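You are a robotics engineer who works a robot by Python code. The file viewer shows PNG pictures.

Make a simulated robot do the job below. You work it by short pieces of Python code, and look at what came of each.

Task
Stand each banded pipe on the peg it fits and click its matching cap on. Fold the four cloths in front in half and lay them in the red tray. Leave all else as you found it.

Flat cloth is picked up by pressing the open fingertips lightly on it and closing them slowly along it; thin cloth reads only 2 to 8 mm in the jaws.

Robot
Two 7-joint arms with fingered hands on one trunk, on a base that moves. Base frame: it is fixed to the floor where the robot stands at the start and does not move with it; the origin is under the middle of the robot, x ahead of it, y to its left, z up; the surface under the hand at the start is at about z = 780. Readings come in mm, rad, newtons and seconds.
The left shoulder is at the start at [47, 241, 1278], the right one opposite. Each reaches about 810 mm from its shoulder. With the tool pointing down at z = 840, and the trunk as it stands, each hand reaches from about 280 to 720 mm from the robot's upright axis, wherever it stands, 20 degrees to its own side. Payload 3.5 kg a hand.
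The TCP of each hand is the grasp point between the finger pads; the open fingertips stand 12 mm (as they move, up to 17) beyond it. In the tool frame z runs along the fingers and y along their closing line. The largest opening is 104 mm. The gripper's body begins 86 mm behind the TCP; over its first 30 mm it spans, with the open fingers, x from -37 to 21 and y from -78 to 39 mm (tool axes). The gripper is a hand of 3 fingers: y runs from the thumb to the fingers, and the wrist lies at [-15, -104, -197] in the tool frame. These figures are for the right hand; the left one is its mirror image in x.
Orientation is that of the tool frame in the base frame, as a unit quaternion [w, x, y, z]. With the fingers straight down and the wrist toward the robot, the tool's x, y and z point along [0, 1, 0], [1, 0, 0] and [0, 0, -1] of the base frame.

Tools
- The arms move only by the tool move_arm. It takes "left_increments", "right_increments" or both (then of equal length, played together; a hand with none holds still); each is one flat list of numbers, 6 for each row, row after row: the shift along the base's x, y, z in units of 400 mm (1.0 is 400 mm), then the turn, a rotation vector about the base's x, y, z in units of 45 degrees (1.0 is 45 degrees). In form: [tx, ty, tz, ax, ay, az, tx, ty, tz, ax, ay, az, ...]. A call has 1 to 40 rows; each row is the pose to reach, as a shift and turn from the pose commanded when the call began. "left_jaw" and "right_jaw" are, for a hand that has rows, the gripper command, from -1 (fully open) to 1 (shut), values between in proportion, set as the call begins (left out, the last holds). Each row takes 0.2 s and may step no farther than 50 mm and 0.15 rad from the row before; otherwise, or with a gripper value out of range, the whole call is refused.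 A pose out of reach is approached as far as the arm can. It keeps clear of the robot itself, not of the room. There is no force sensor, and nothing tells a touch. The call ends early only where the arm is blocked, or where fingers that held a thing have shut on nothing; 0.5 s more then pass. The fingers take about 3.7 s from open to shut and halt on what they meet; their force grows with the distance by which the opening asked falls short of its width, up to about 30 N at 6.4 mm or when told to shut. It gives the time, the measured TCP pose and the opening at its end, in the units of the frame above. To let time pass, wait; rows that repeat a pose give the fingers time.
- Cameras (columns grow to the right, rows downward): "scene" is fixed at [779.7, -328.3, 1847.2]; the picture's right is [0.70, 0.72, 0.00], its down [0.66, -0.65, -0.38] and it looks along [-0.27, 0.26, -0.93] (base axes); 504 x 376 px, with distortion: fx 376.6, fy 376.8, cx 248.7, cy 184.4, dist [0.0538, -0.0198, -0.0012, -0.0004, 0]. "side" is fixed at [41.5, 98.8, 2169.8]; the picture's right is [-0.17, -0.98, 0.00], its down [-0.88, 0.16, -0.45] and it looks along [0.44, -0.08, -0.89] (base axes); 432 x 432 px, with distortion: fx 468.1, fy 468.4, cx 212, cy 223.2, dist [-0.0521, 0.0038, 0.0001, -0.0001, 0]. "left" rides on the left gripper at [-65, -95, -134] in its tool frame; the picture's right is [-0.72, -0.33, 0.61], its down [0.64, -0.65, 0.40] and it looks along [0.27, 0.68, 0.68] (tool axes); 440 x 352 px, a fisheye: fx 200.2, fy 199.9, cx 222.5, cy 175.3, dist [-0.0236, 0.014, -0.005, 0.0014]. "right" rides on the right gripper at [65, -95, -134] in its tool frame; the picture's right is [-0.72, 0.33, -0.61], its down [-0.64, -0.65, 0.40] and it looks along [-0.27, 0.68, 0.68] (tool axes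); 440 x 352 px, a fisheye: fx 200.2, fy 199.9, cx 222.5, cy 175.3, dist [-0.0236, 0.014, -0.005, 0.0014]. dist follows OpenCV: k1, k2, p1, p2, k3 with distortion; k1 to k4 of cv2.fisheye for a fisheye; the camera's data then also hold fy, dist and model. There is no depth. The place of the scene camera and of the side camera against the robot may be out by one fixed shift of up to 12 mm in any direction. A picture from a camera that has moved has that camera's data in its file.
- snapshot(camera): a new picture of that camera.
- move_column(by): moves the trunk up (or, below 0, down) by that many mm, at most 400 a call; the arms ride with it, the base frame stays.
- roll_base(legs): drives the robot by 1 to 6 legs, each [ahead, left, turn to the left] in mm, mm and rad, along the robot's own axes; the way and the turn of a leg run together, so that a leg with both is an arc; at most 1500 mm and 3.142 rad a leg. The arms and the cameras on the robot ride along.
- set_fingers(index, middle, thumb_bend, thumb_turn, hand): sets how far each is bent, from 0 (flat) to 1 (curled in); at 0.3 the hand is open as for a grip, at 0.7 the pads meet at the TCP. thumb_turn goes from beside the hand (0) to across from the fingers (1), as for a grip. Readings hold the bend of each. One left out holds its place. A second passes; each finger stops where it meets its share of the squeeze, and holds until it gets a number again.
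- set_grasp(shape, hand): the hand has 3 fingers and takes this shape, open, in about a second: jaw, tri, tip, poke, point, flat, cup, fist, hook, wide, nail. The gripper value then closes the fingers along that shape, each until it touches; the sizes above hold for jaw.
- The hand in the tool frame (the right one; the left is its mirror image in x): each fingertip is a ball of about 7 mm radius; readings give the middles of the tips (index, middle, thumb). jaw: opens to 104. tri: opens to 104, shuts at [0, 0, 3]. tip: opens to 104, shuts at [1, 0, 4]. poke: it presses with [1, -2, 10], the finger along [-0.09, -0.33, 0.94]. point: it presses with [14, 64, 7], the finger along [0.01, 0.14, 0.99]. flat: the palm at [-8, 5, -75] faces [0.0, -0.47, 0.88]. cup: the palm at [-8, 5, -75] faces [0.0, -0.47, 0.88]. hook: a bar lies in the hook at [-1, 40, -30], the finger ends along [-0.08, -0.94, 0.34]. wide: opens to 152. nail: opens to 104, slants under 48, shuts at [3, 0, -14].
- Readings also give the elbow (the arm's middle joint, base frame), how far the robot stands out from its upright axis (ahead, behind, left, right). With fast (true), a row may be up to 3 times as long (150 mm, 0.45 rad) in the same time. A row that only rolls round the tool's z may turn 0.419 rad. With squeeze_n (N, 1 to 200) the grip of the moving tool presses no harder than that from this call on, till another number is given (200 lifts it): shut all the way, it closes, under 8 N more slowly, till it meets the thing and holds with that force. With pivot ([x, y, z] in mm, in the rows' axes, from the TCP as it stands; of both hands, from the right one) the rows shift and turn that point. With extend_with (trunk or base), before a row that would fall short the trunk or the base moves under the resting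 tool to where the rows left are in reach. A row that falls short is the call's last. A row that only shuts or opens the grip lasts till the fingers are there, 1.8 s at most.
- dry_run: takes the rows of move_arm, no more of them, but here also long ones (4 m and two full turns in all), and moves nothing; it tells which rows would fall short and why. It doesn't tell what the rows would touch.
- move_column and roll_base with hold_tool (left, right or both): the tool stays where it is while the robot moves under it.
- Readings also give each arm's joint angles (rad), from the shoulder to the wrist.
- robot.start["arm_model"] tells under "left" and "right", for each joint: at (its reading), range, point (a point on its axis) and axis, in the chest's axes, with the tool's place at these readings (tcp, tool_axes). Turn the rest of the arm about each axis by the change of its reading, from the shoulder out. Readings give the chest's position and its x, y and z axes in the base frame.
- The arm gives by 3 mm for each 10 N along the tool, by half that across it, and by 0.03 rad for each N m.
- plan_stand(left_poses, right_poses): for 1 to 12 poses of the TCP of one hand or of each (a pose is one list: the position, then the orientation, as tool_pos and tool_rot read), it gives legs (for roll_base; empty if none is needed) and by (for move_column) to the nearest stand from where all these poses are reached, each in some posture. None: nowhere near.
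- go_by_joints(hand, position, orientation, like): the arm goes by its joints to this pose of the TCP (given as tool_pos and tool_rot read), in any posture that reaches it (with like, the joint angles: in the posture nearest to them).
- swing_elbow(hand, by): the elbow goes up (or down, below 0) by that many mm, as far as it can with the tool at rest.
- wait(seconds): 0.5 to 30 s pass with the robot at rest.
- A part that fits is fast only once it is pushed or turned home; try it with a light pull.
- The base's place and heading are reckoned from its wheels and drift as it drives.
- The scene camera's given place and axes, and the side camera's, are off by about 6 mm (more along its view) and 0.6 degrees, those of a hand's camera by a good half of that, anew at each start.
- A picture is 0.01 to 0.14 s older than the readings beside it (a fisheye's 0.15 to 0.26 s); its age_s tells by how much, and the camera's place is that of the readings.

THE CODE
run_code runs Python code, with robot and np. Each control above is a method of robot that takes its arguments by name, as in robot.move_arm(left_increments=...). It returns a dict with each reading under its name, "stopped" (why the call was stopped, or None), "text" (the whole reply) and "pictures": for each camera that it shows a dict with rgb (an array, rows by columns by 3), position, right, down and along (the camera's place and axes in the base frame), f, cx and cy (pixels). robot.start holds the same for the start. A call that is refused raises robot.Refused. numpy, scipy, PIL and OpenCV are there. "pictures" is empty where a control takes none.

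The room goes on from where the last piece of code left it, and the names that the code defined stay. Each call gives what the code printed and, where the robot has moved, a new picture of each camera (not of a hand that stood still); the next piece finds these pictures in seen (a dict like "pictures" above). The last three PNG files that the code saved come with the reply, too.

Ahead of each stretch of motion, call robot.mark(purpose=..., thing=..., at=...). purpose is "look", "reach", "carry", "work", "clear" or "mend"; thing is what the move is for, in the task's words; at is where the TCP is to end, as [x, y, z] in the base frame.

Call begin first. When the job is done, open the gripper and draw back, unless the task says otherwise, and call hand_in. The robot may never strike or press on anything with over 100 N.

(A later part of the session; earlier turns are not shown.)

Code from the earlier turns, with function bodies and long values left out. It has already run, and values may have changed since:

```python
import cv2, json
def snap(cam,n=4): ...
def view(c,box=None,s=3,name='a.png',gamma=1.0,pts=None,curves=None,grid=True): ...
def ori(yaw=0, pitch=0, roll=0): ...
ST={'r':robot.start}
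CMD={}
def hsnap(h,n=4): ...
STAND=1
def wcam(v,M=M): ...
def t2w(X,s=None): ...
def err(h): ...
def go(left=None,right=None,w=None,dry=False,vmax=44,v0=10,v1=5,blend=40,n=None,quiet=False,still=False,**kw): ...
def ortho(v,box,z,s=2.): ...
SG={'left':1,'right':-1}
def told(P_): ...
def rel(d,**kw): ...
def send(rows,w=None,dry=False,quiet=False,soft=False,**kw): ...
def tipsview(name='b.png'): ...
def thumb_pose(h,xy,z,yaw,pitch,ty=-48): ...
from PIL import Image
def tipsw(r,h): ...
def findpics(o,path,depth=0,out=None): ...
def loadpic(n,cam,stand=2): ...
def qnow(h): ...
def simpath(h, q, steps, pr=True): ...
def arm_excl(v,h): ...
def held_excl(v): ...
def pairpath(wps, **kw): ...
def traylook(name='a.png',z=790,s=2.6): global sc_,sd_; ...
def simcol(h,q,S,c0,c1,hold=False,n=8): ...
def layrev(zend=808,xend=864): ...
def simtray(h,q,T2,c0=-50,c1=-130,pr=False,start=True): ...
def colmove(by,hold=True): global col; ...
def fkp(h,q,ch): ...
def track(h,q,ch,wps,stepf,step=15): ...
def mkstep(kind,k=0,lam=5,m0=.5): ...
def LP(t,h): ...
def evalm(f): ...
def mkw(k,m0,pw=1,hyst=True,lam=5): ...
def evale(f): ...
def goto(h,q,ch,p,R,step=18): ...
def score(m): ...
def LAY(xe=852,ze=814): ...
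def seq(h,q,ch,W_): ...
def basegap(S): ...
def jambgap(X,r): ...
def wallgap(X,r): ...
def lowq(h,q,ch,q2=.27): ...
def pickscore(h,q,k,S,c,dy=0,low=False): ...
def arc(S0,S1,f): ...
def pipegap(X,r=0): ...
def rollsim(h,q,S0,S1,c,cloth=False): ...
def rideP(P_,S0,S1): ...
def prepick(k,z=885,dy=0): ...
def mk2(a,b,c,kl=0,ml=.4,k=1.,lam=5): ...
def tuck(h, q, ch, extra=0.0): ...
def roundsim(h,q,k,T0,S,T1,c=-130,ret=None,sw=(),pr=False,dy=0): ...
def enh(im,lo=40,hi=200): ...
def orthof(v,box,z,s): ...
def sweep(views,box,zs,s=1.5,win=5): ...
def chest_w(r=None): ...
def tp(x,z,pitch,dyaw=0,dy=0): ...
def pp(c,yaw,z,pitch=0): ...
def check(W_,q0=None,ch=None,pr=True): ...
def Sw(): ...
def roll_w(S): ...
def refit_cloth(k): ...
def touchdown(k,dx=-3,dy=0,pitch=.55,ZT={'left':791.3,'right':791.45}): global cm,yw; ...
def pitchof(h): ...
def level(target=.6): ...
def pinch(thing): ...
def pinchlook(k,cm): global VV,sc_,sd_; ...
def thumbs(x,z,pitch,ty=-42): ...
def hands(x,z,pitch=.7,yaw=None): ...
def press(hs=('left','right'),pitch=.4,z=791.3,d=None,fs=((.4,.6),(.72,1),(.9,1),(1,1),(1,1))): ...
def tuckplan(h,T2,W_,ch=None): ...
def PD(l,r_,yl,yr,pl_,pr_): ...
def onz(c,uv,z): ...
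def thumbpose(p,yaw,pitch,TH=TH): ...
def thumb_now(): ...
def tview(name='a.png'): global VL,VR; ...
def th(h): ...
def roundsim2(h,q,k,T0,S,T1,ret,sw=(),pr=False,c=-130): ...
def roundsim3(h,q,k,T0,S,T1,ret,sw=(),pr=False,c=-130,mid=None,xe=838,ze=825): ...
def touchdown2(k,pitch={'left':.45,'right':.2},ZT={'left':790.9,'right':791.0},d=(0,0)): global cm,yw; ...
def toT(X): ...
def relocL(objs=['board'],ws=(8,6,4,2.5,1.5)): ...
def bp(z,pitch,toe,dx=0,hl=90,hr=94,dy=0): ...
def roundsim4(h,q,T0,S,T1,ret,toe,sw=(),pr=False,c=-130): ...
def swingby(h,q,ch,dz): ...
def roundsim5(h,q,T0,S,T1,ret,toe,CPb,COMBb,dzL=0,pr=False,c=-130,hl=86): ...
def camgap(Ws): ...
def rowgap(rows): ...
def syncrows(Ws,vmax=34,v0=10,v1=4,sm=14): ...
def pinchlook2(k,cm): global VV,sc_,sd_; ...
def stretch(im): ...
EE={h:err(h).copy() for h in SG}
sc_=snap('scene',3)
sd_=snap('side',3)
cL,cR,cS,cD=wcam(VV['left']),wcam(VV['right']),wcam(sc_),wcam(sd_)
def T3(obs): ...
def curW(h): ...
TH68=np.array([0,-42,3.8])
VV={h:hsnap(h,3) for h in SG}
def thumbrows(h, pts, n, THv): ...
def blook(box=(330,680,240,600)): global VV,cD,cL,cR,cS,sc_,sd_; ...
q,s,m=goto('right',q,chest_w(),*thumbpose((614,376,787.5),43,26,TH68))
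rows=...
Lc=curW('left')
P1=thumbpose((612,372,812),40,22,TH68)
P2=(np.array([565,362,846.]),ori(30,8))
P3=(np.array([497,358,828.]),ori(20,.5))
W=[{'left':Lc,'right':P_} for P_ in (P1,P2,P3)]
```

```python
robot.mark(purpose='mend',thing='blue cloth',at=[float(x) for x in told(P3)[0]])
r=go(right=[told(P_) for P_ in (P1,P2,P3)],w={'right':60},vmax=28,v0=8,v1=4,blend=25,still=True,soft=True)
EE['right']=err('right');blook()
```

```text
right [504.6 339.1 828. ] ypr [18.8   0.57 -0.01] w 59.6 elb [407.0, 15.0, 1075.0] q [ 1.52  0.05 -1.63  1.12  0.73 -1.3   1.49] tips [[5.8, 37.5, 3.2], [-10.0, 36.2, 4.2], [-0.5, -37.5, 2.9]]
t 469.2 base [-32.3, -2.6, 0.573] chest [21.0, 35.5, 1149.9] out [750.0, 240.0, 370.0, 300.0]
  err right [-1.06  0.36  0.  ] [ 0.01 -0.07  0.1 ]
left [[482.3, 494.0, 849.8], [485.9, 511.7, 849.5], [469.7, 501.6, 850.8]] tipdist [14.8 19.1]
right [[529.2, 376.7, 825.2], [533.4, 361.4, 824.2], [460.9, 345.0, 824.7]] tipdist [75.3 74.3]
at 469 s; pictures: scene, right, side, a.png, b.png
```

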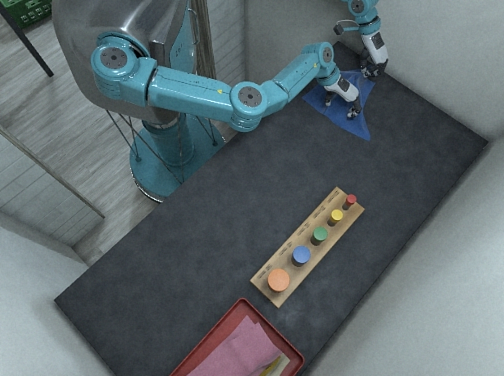

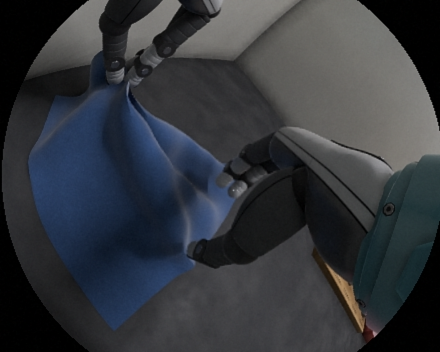

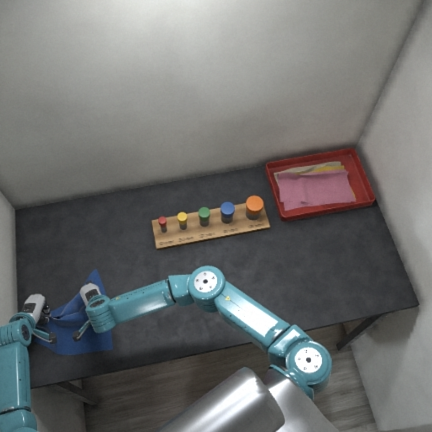

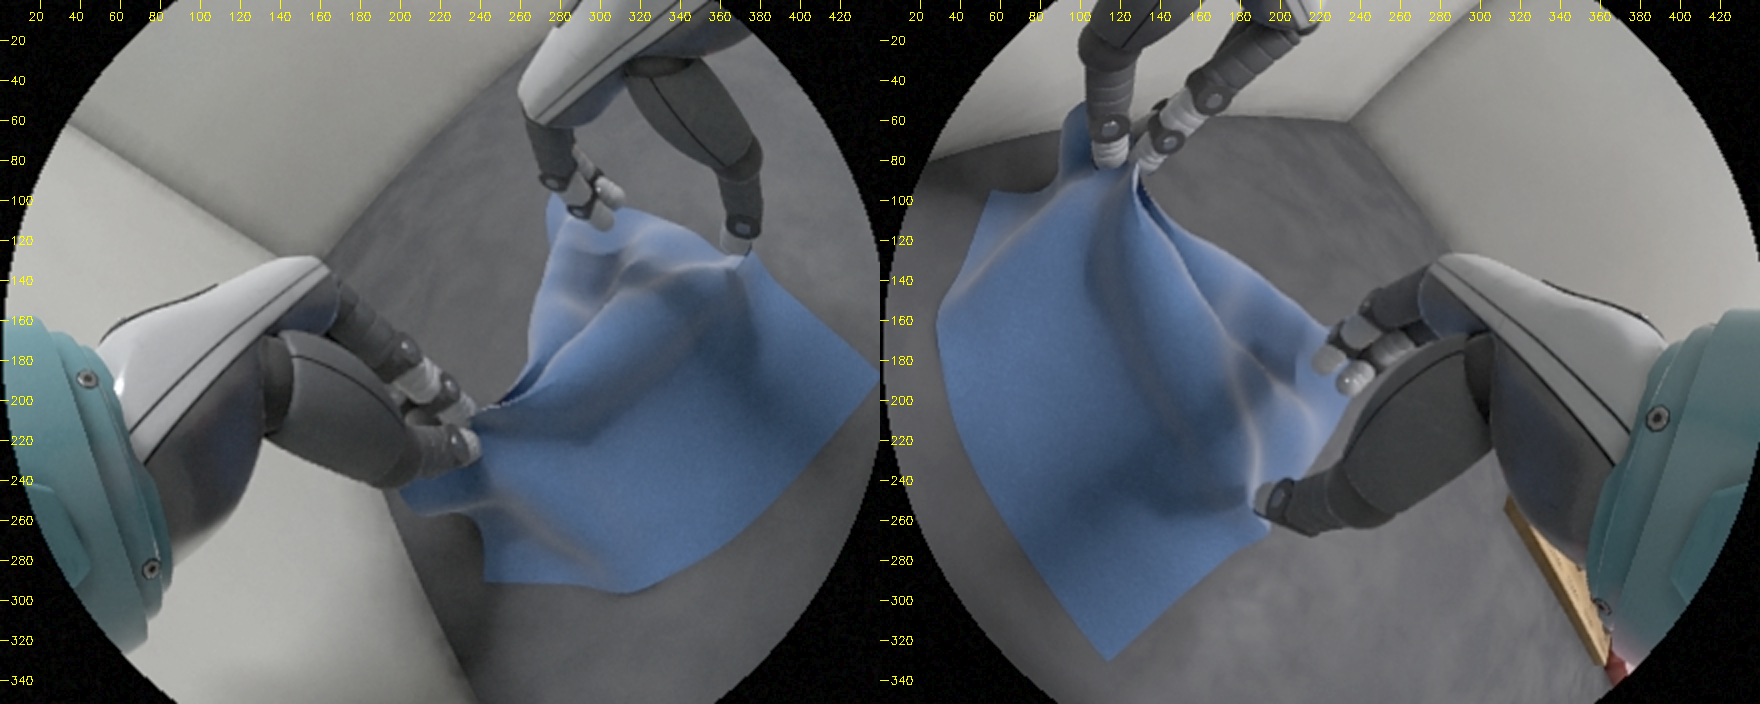

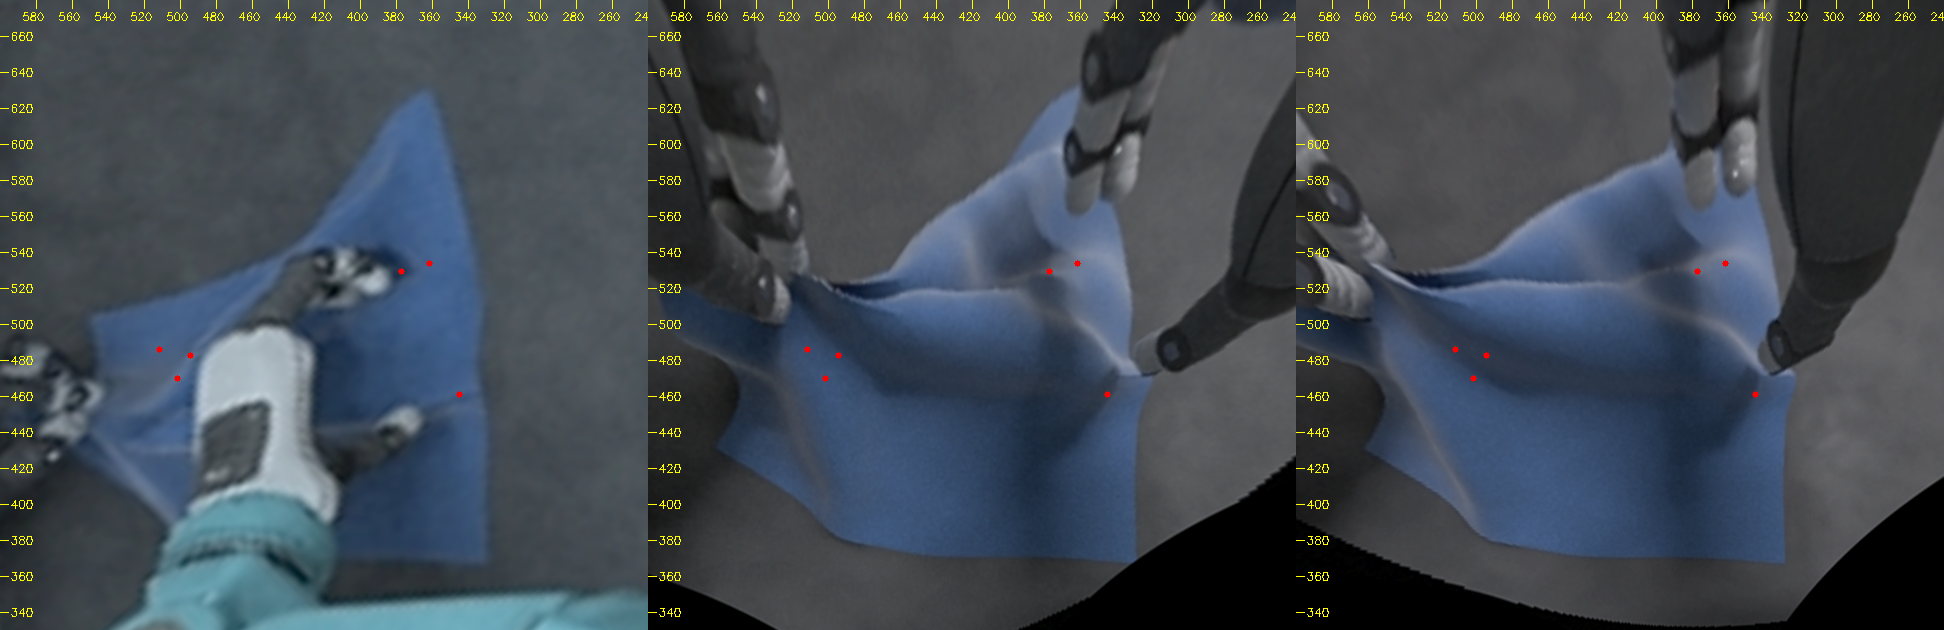

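```python
Ws=[(np.array([497.5,362.5,813.]),ori(11,.5)),(np.array([497.5,364,800.]),ori(6,.5)),(np.array([497.5,364,791.2]),ori(6,.5))]
print(camgap([{'left':Lc,'right':P_} for P_ in Ws]))
robot.mark(purpose='reach',thing='blue cloth',at=[float(x) for x in told(Ws[-1])[0]])
r=go(right=[told(P_) for P_ in Ws],vmax=11,v0=8,v1=1.5,blend=6,still=True,soft=True)
print('give',err('right')-EE['right'],pitchof('right'));blook()
```

```text
[[62, 60, 58, 57, 55, 55, 54, 54], [54, 54, 55, 56, 57, 58, 59, 60], [60, 61, 62, 63, 64, 65, 67, 68]]
right [505.9 345.3 792.5] ypr [4.78 0.65 0.13] w 59.6 elb [369.0, 51.0, 1055.0] q [ 1.44 -0.12 -1.63  0.83  0.68 -1.34  1.63] tips [[5.8, 37.5, 3.2], [-10.0, 36.2, 4.2], [-0.5, -37.5, 2.9]]
t 471.4 base [-32.3, -2.6, 0.573] chest [20.8, 35.4, 1150.0] out [750.0, 240.0, 370.0, 300.0]
  err right [-0.4   0.57  1.3 ] [ 0.15 -0.14  0.08]
give [0.66 0.21 1.3 ] 0.6544080124509786
left [[482.1, 493.9, 849.9], [485.7, 511.6, 849.6], [469.5, 501.5, 850.9]] tipdist [14.8 19.1]
right [[533.8, 374.3, 789.7], [534.2, 358.5, 788.7], [459.9, 360.1, 789.2]] tipdist [75.3 74.3]
at 471 s; pictures: scene, right, side, a.png, b.png
```

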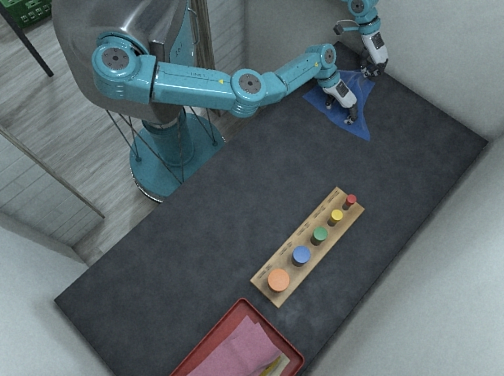

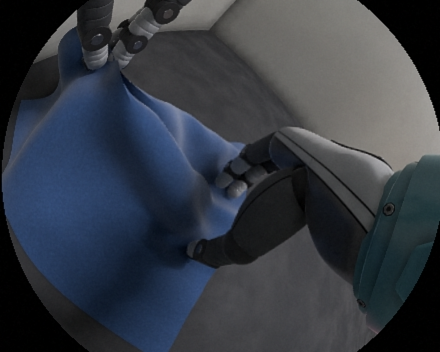

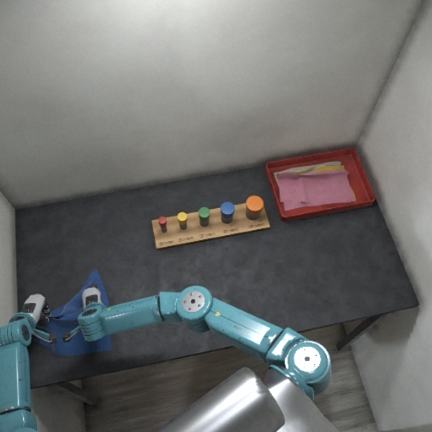

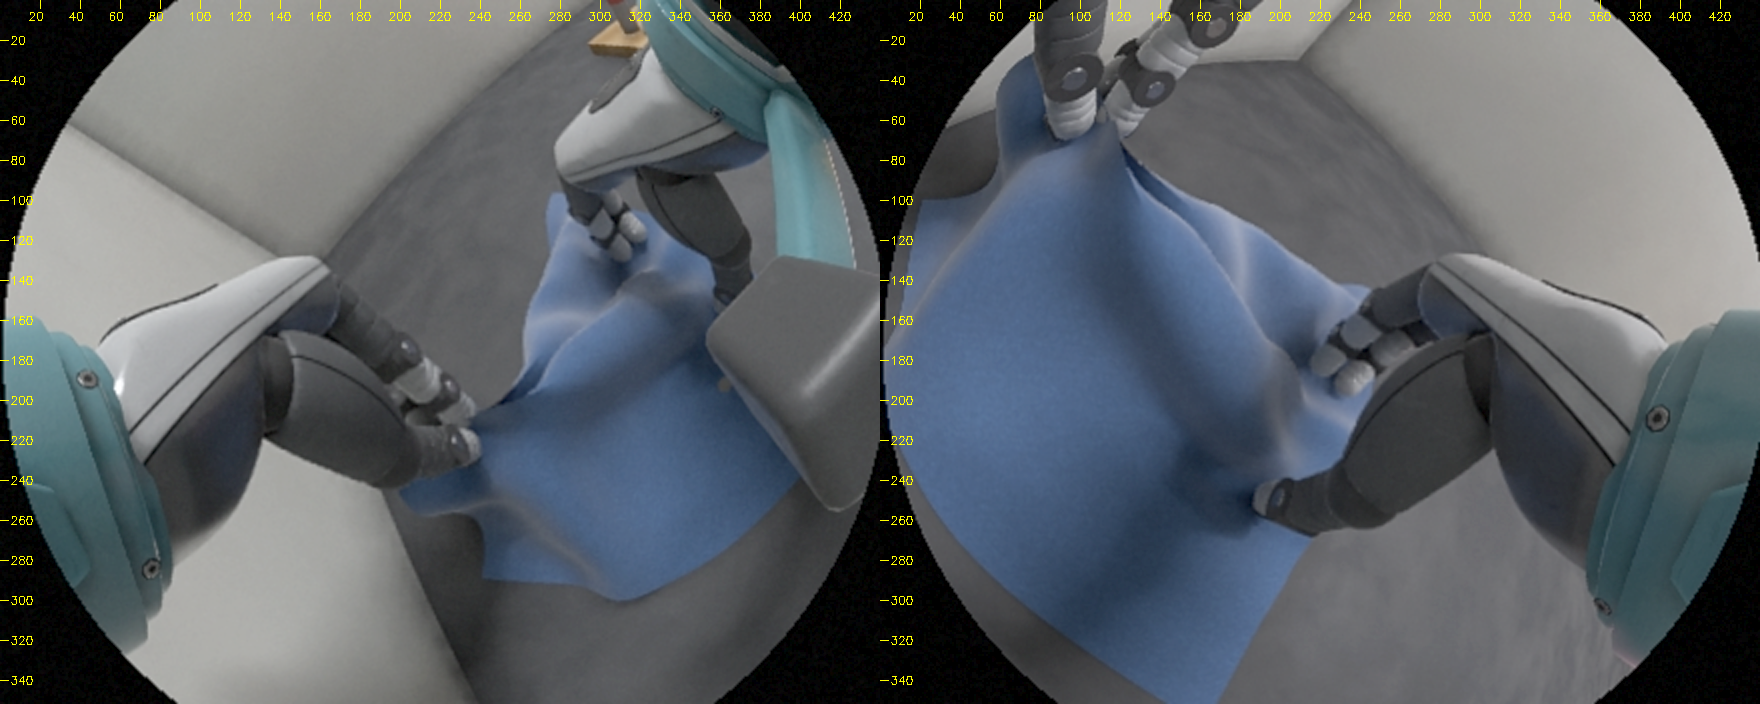

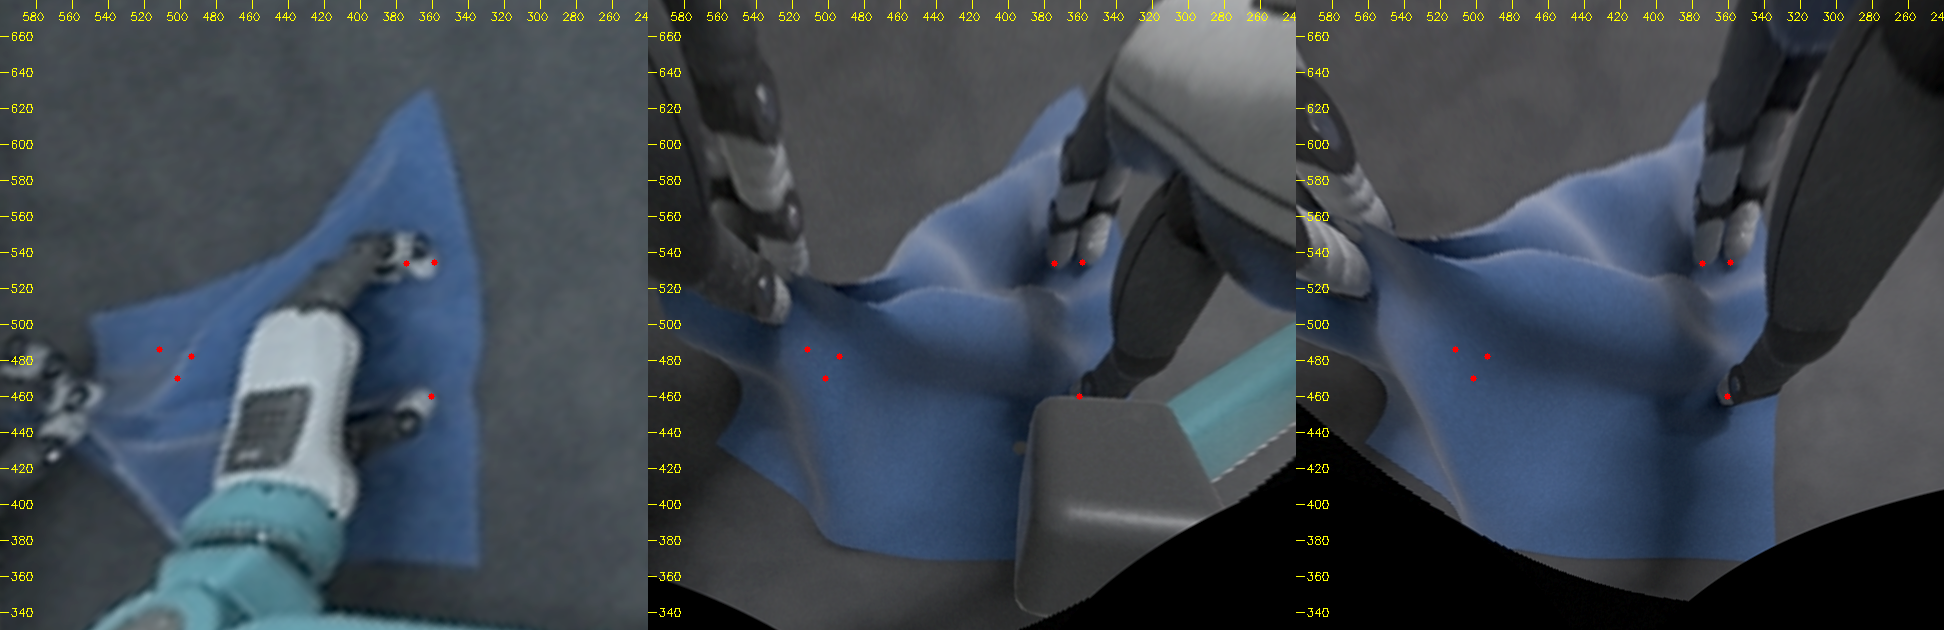

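```python
robot.mark(purpose='work',thing='blue cloth',at=[float(x) for x in CMD['right'][0]])
r=send({'right':np.array([[0,0,.4,0,0,0.]]*8)},{'right':22},soft=True,squeeze_n=6)
print('give',err('right')-EE['right'],pitchof('right'));blook()
Image.fromarray(np.hstack([view(VV['left'],(270,80,400,200),6,None,.65),view(VV['right'],(150,150,280,270),6,None,.65)])).save('c.png')
```

```text
right [506.1 345.  792. ] ypr [ 4.78  0.81 -0.03] w 17.8 elb [369.0, 51.0, 1055.0] q [ 1.44 -0.12 -1.63  0.83  0.68 -1.34  1.63] tips [[6.1, 11.6, 3.5], [-10.9, 13.1, 2.5], [0.2, -16.2, 1.0]]
t 474.1 base [-32.3, -2.6, 0.573] chest [21.0, 35.5, 1149.9] out [750.0, 240.0, 370.0, 300.0]
  err right [-0.2   0.27  0.4 ] [-0.01 -0.31  0.08]
give [ 0.86 -0.09  0.4 ] 0.8095555862474688
left [[482.3, 494.0, 849.9], [485.9, 511.7, 849.6], [469.7, 501.6, 850.9]] tipdist [14.8 19.1]
right [[508.2, 371.6, 788.7], [511.5, 354.8, 789.7], [481.2, 362.8, 790.8]] tipdist [28.5 31.4]
at 474 s; pictures: scene, right, side, a.png, b.png, c.png
```

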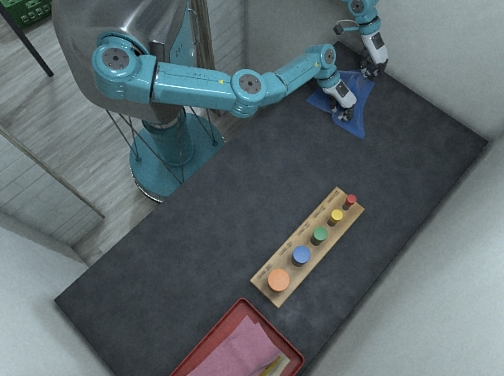

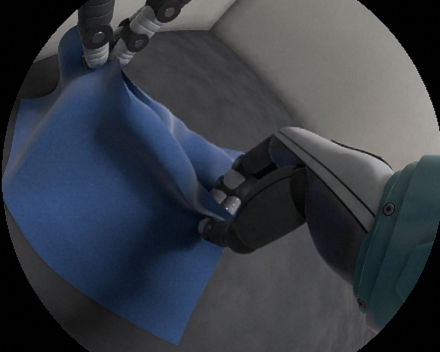

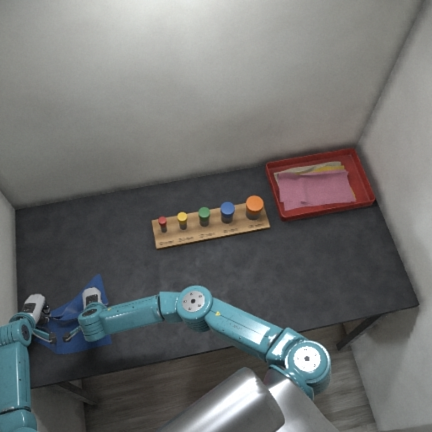

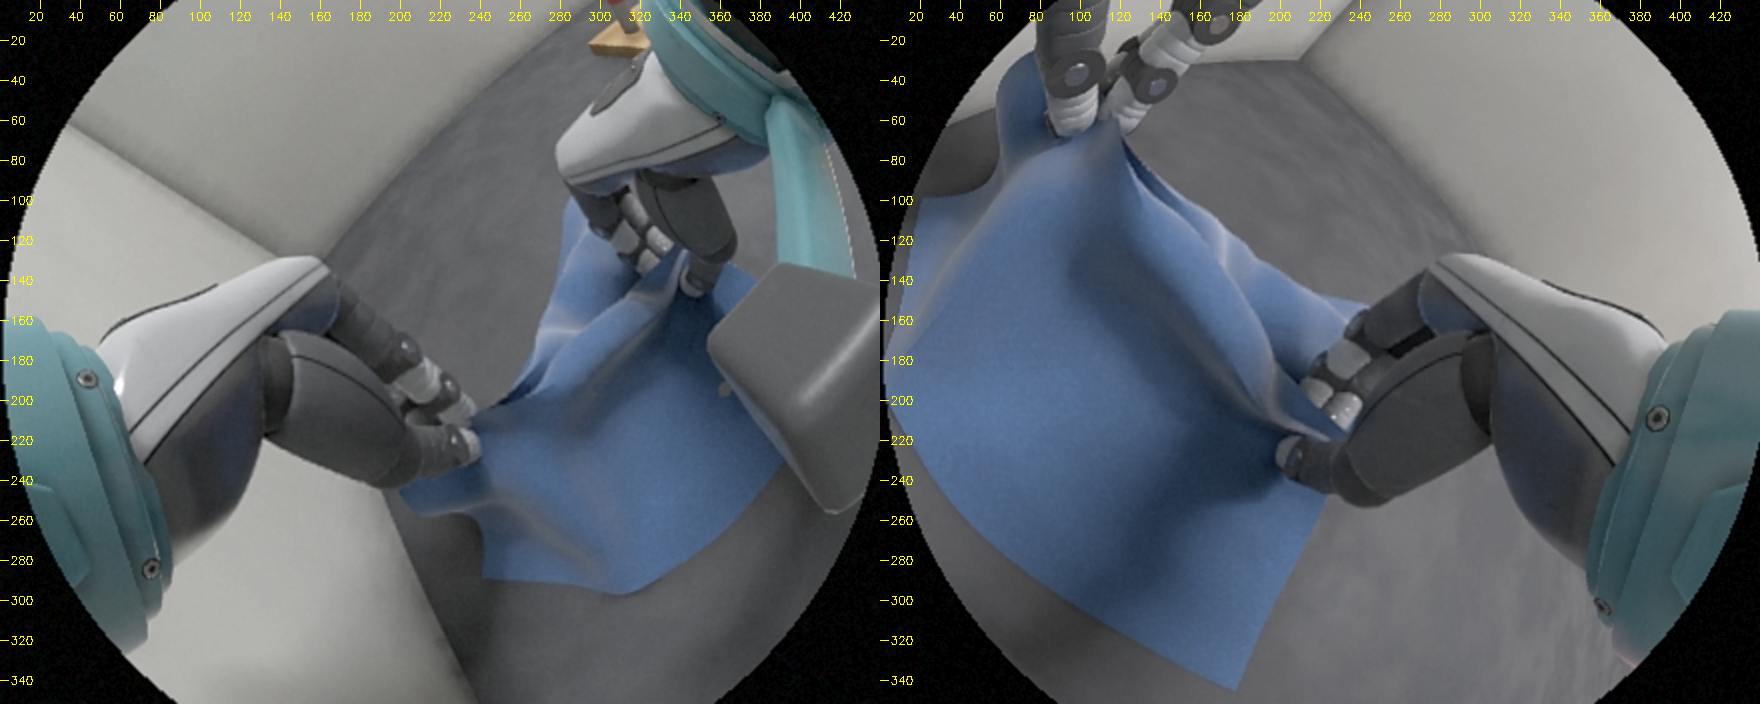

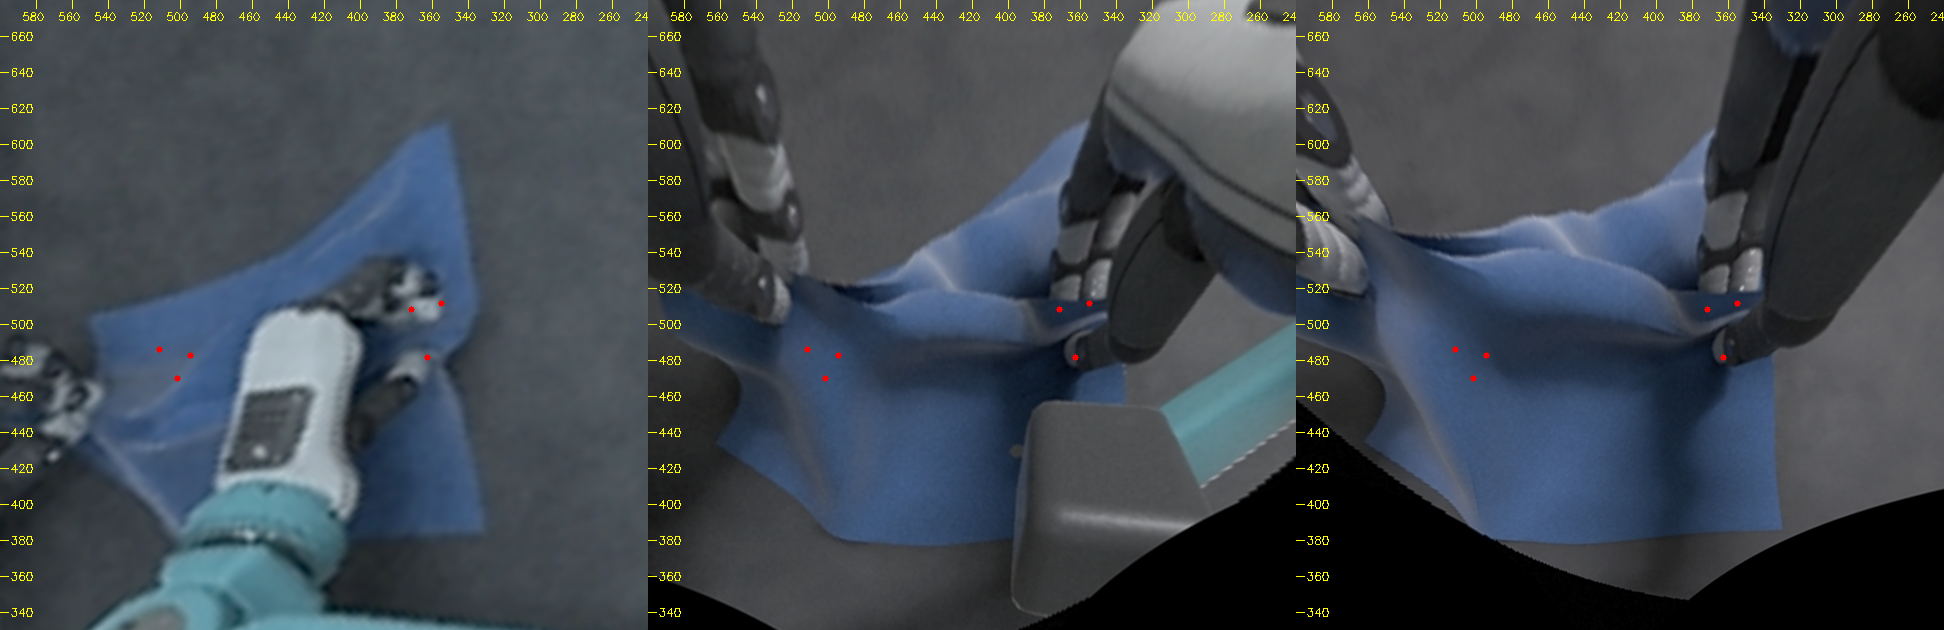

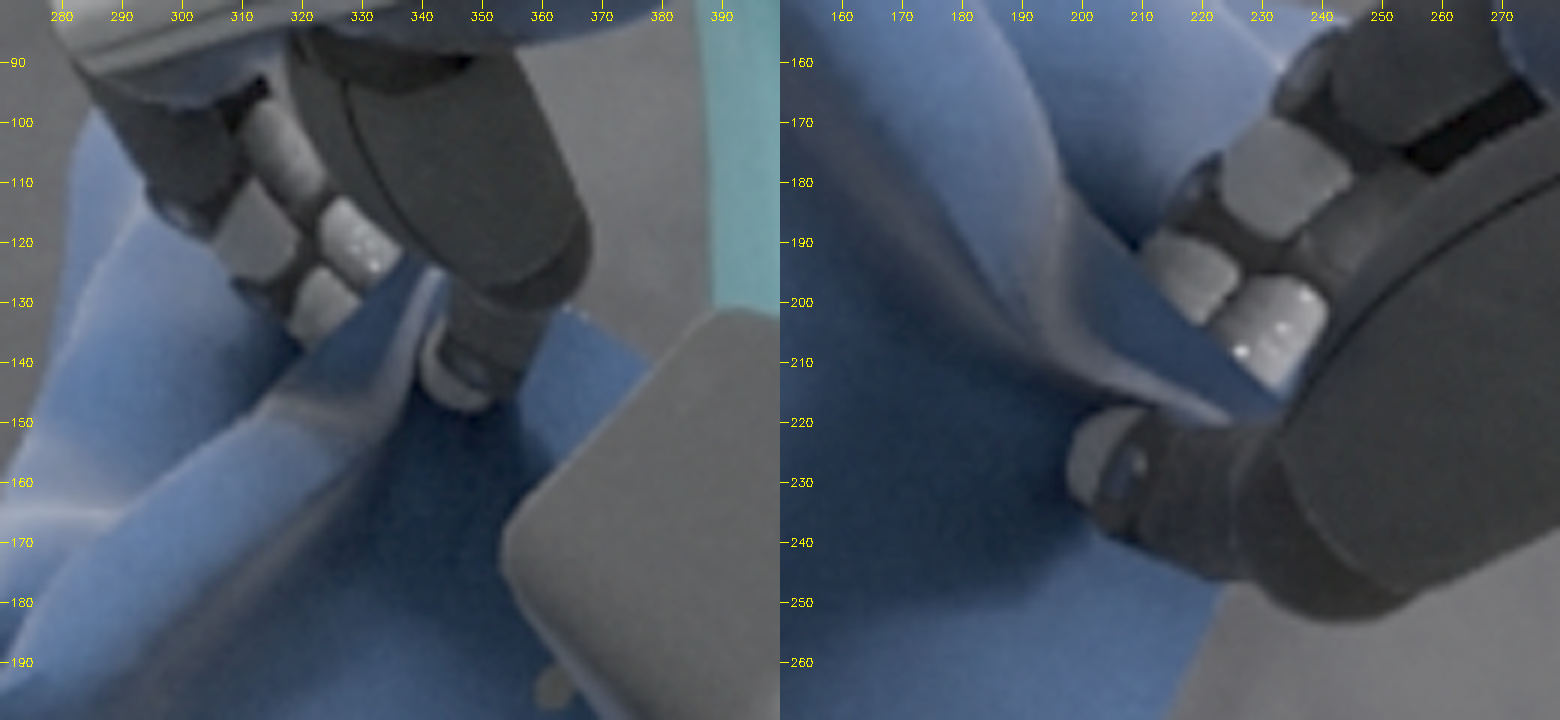

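```python
r=send({'right':np.zeros((1,6))},{'right':0},soft=True,squeeze_n=6)
print('give',err('right')-EE['right'],pitchof('right'));blook()
Image.fromarray(np.hstack([view(VV['left'],(270,80,400,200),6,None,.65),view(VV['right'],(150,150,280,270),6,None,.65)])).save('c.png')
```

```text
right [505.9 345.  791.8] ypr [ 4.78  0.81 -0.03] w 13.7 elb [369.0, 51.0, 1054.0] q [ 1.44 -0.12 -1.63  0.83  0.68 -1.34  1.63] tips [[6.2, 7.8, 3.0], [-11.1, 11.0, 3.2], [0.8, -11.6, 2.0]]
t 474.8 base [-32.3, -2.6, 0.573] chest [21.0, 35.5, 1149.9] out [750.0, 240.0, 370.0, 300.0]
  err right [-0.4   0.27  0.2 ] [-0.01 -0.31  0.08]
give [ 0.66 -0.09  0.2 ] 0.8095555862474688
left [[482.3, 494.0, 849.8], [485.9, 511.7, 849.5], [469.7, 501.6, 850.8]] tipdist [14.8 19.1]
right [[504.2, 371.3, 788.9], [509.3, 354.4, 788.8], [485.5, 363.8, 789.6]] tipdist [20.2 25.6]
at 475 s; pictures: scene, right, side, a.png, b.png, c.png
```

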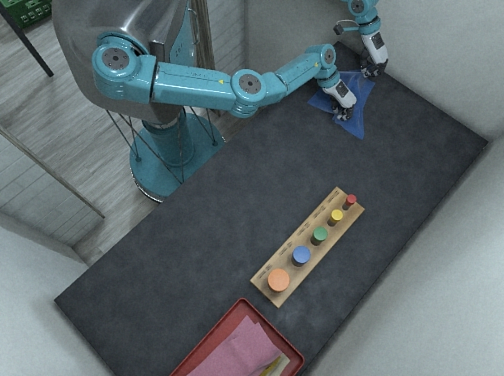

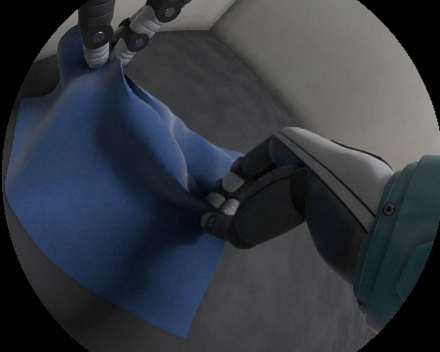

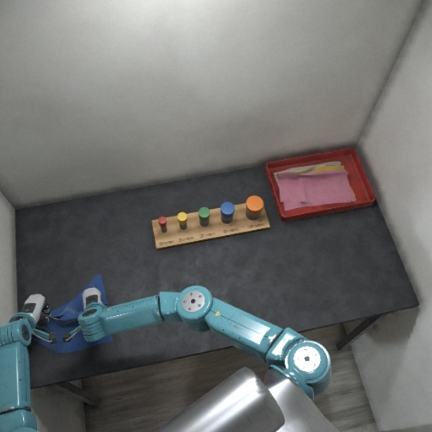

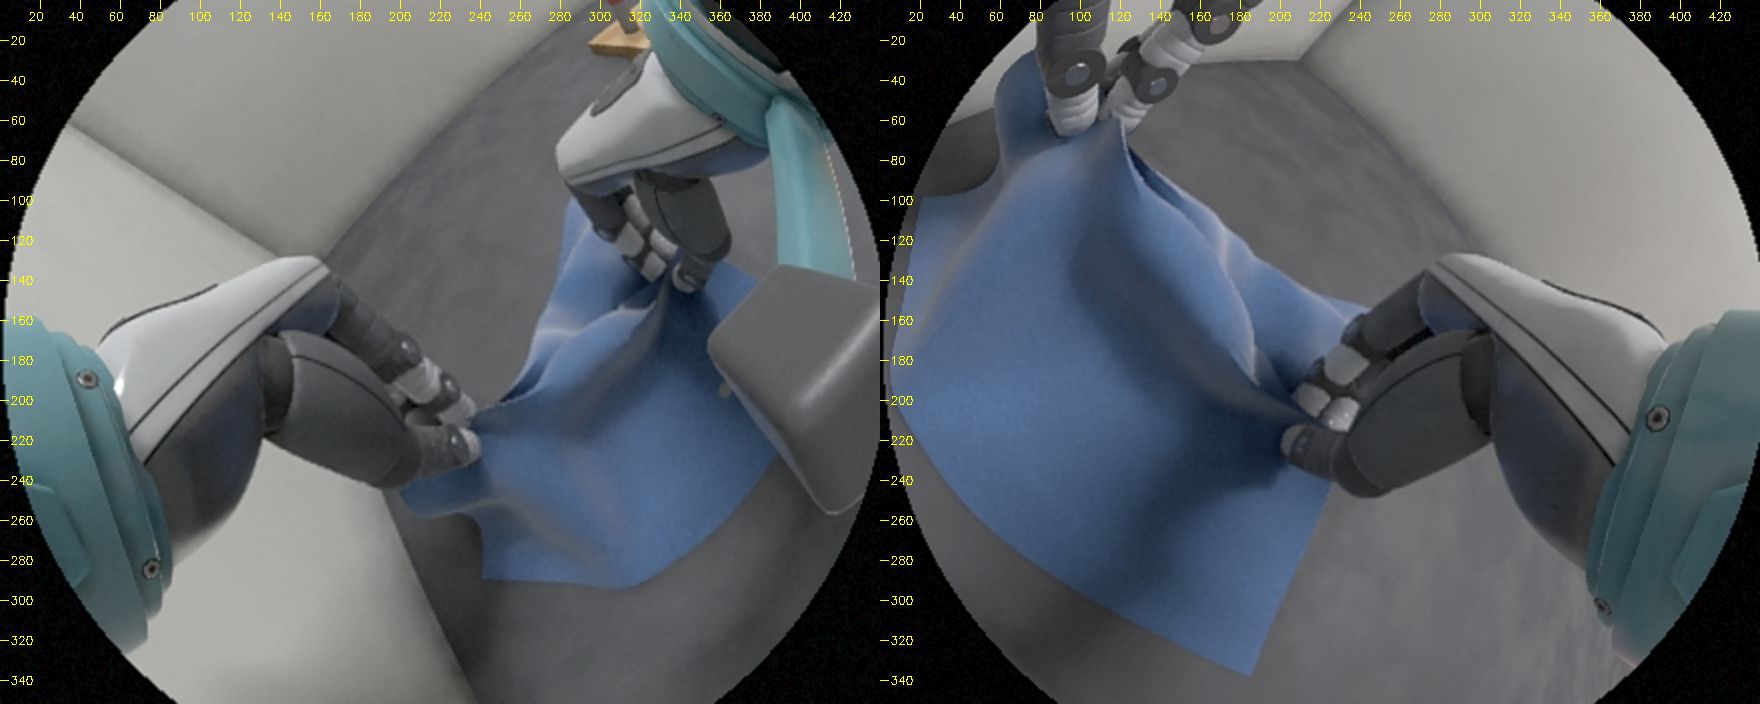

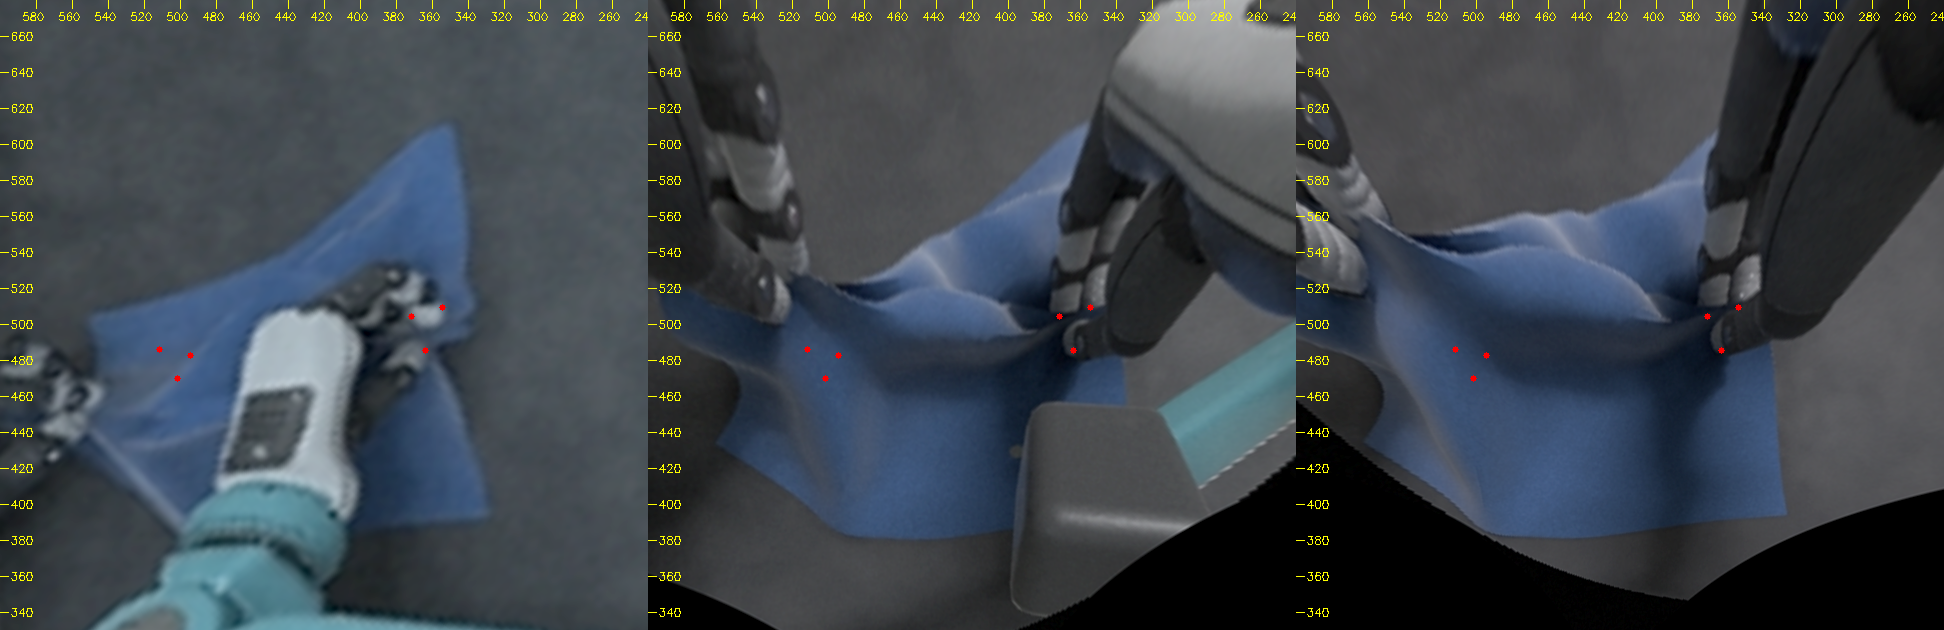

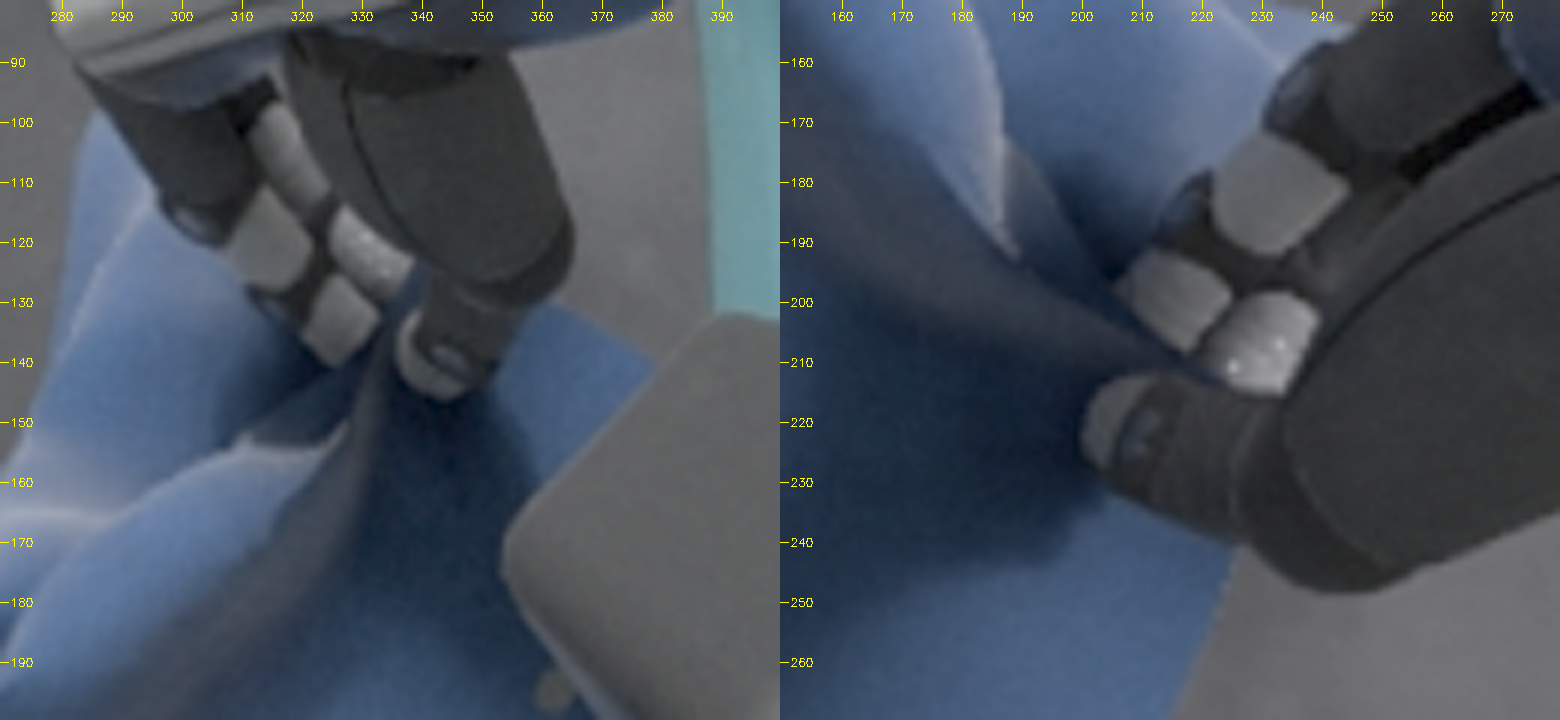

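```python
Ws=[(np.array([497.5,363,803.]),ori(6,.5)),(np.array([496,346,828.]),ori(6,.5))]
print(camgap([{'left':Lc,'right':P_} for P_ in Ws]))
robot.mark(purpose='carry',thing='blue cloth',at=[float(x) for x in told(Ws[-1])[0]])
r=go(right=[told(P_) for P_ in Ws],vmax=7,v0=2,v1=3,blend=6,soft=True)
blook()
Image.fromarray(np.hstack([view(VV['left'],(290,70,420,190),6,None,.65),view(VV['right'],(150,150,280,270),6,None,.65)])).save('c.png')
```

```text
[[67, 66, 64, 63, 62, 60, 59, 58], [58, 56, 54, 52, 51, 51, 50, 50]]
right [504.6 326.6 828.7] ypr [ 4.78  0.64 -0.19] w 8.8 elb [398.0, 28.0, 1073.0] q [ 1.51 -0.   -1.62  1.07  0.72 -1.46  1.67] tips [[6.5, 6.0, 3.4], [-11.2, 8.2, 2.6], [0.6, -9.8, 1.8]]
t 477.0 base [-32.3, -2.6, 0.573] chest [21.2, 35.5, 1149.2] out [750.0, 240.0, 370.0, 290.0]
  err right [ 0.21 -0.17  0.7 ] [-0.18 -0.16  0.08]
left [[482.3, 494.0, 850.0], [485.9, 511.7, 849.7], [469.7, 501.6, 851.0]] tipdist [14.8 19.1]
right [[501.5, 352.9, 825.3], [505.6, 335.6, 826.2], [486.4, 345.4, 826.8]] tipdist [16.9 21.5]
at 477 s; pictures: scene, right, side, a.png, b.png, c.png
```

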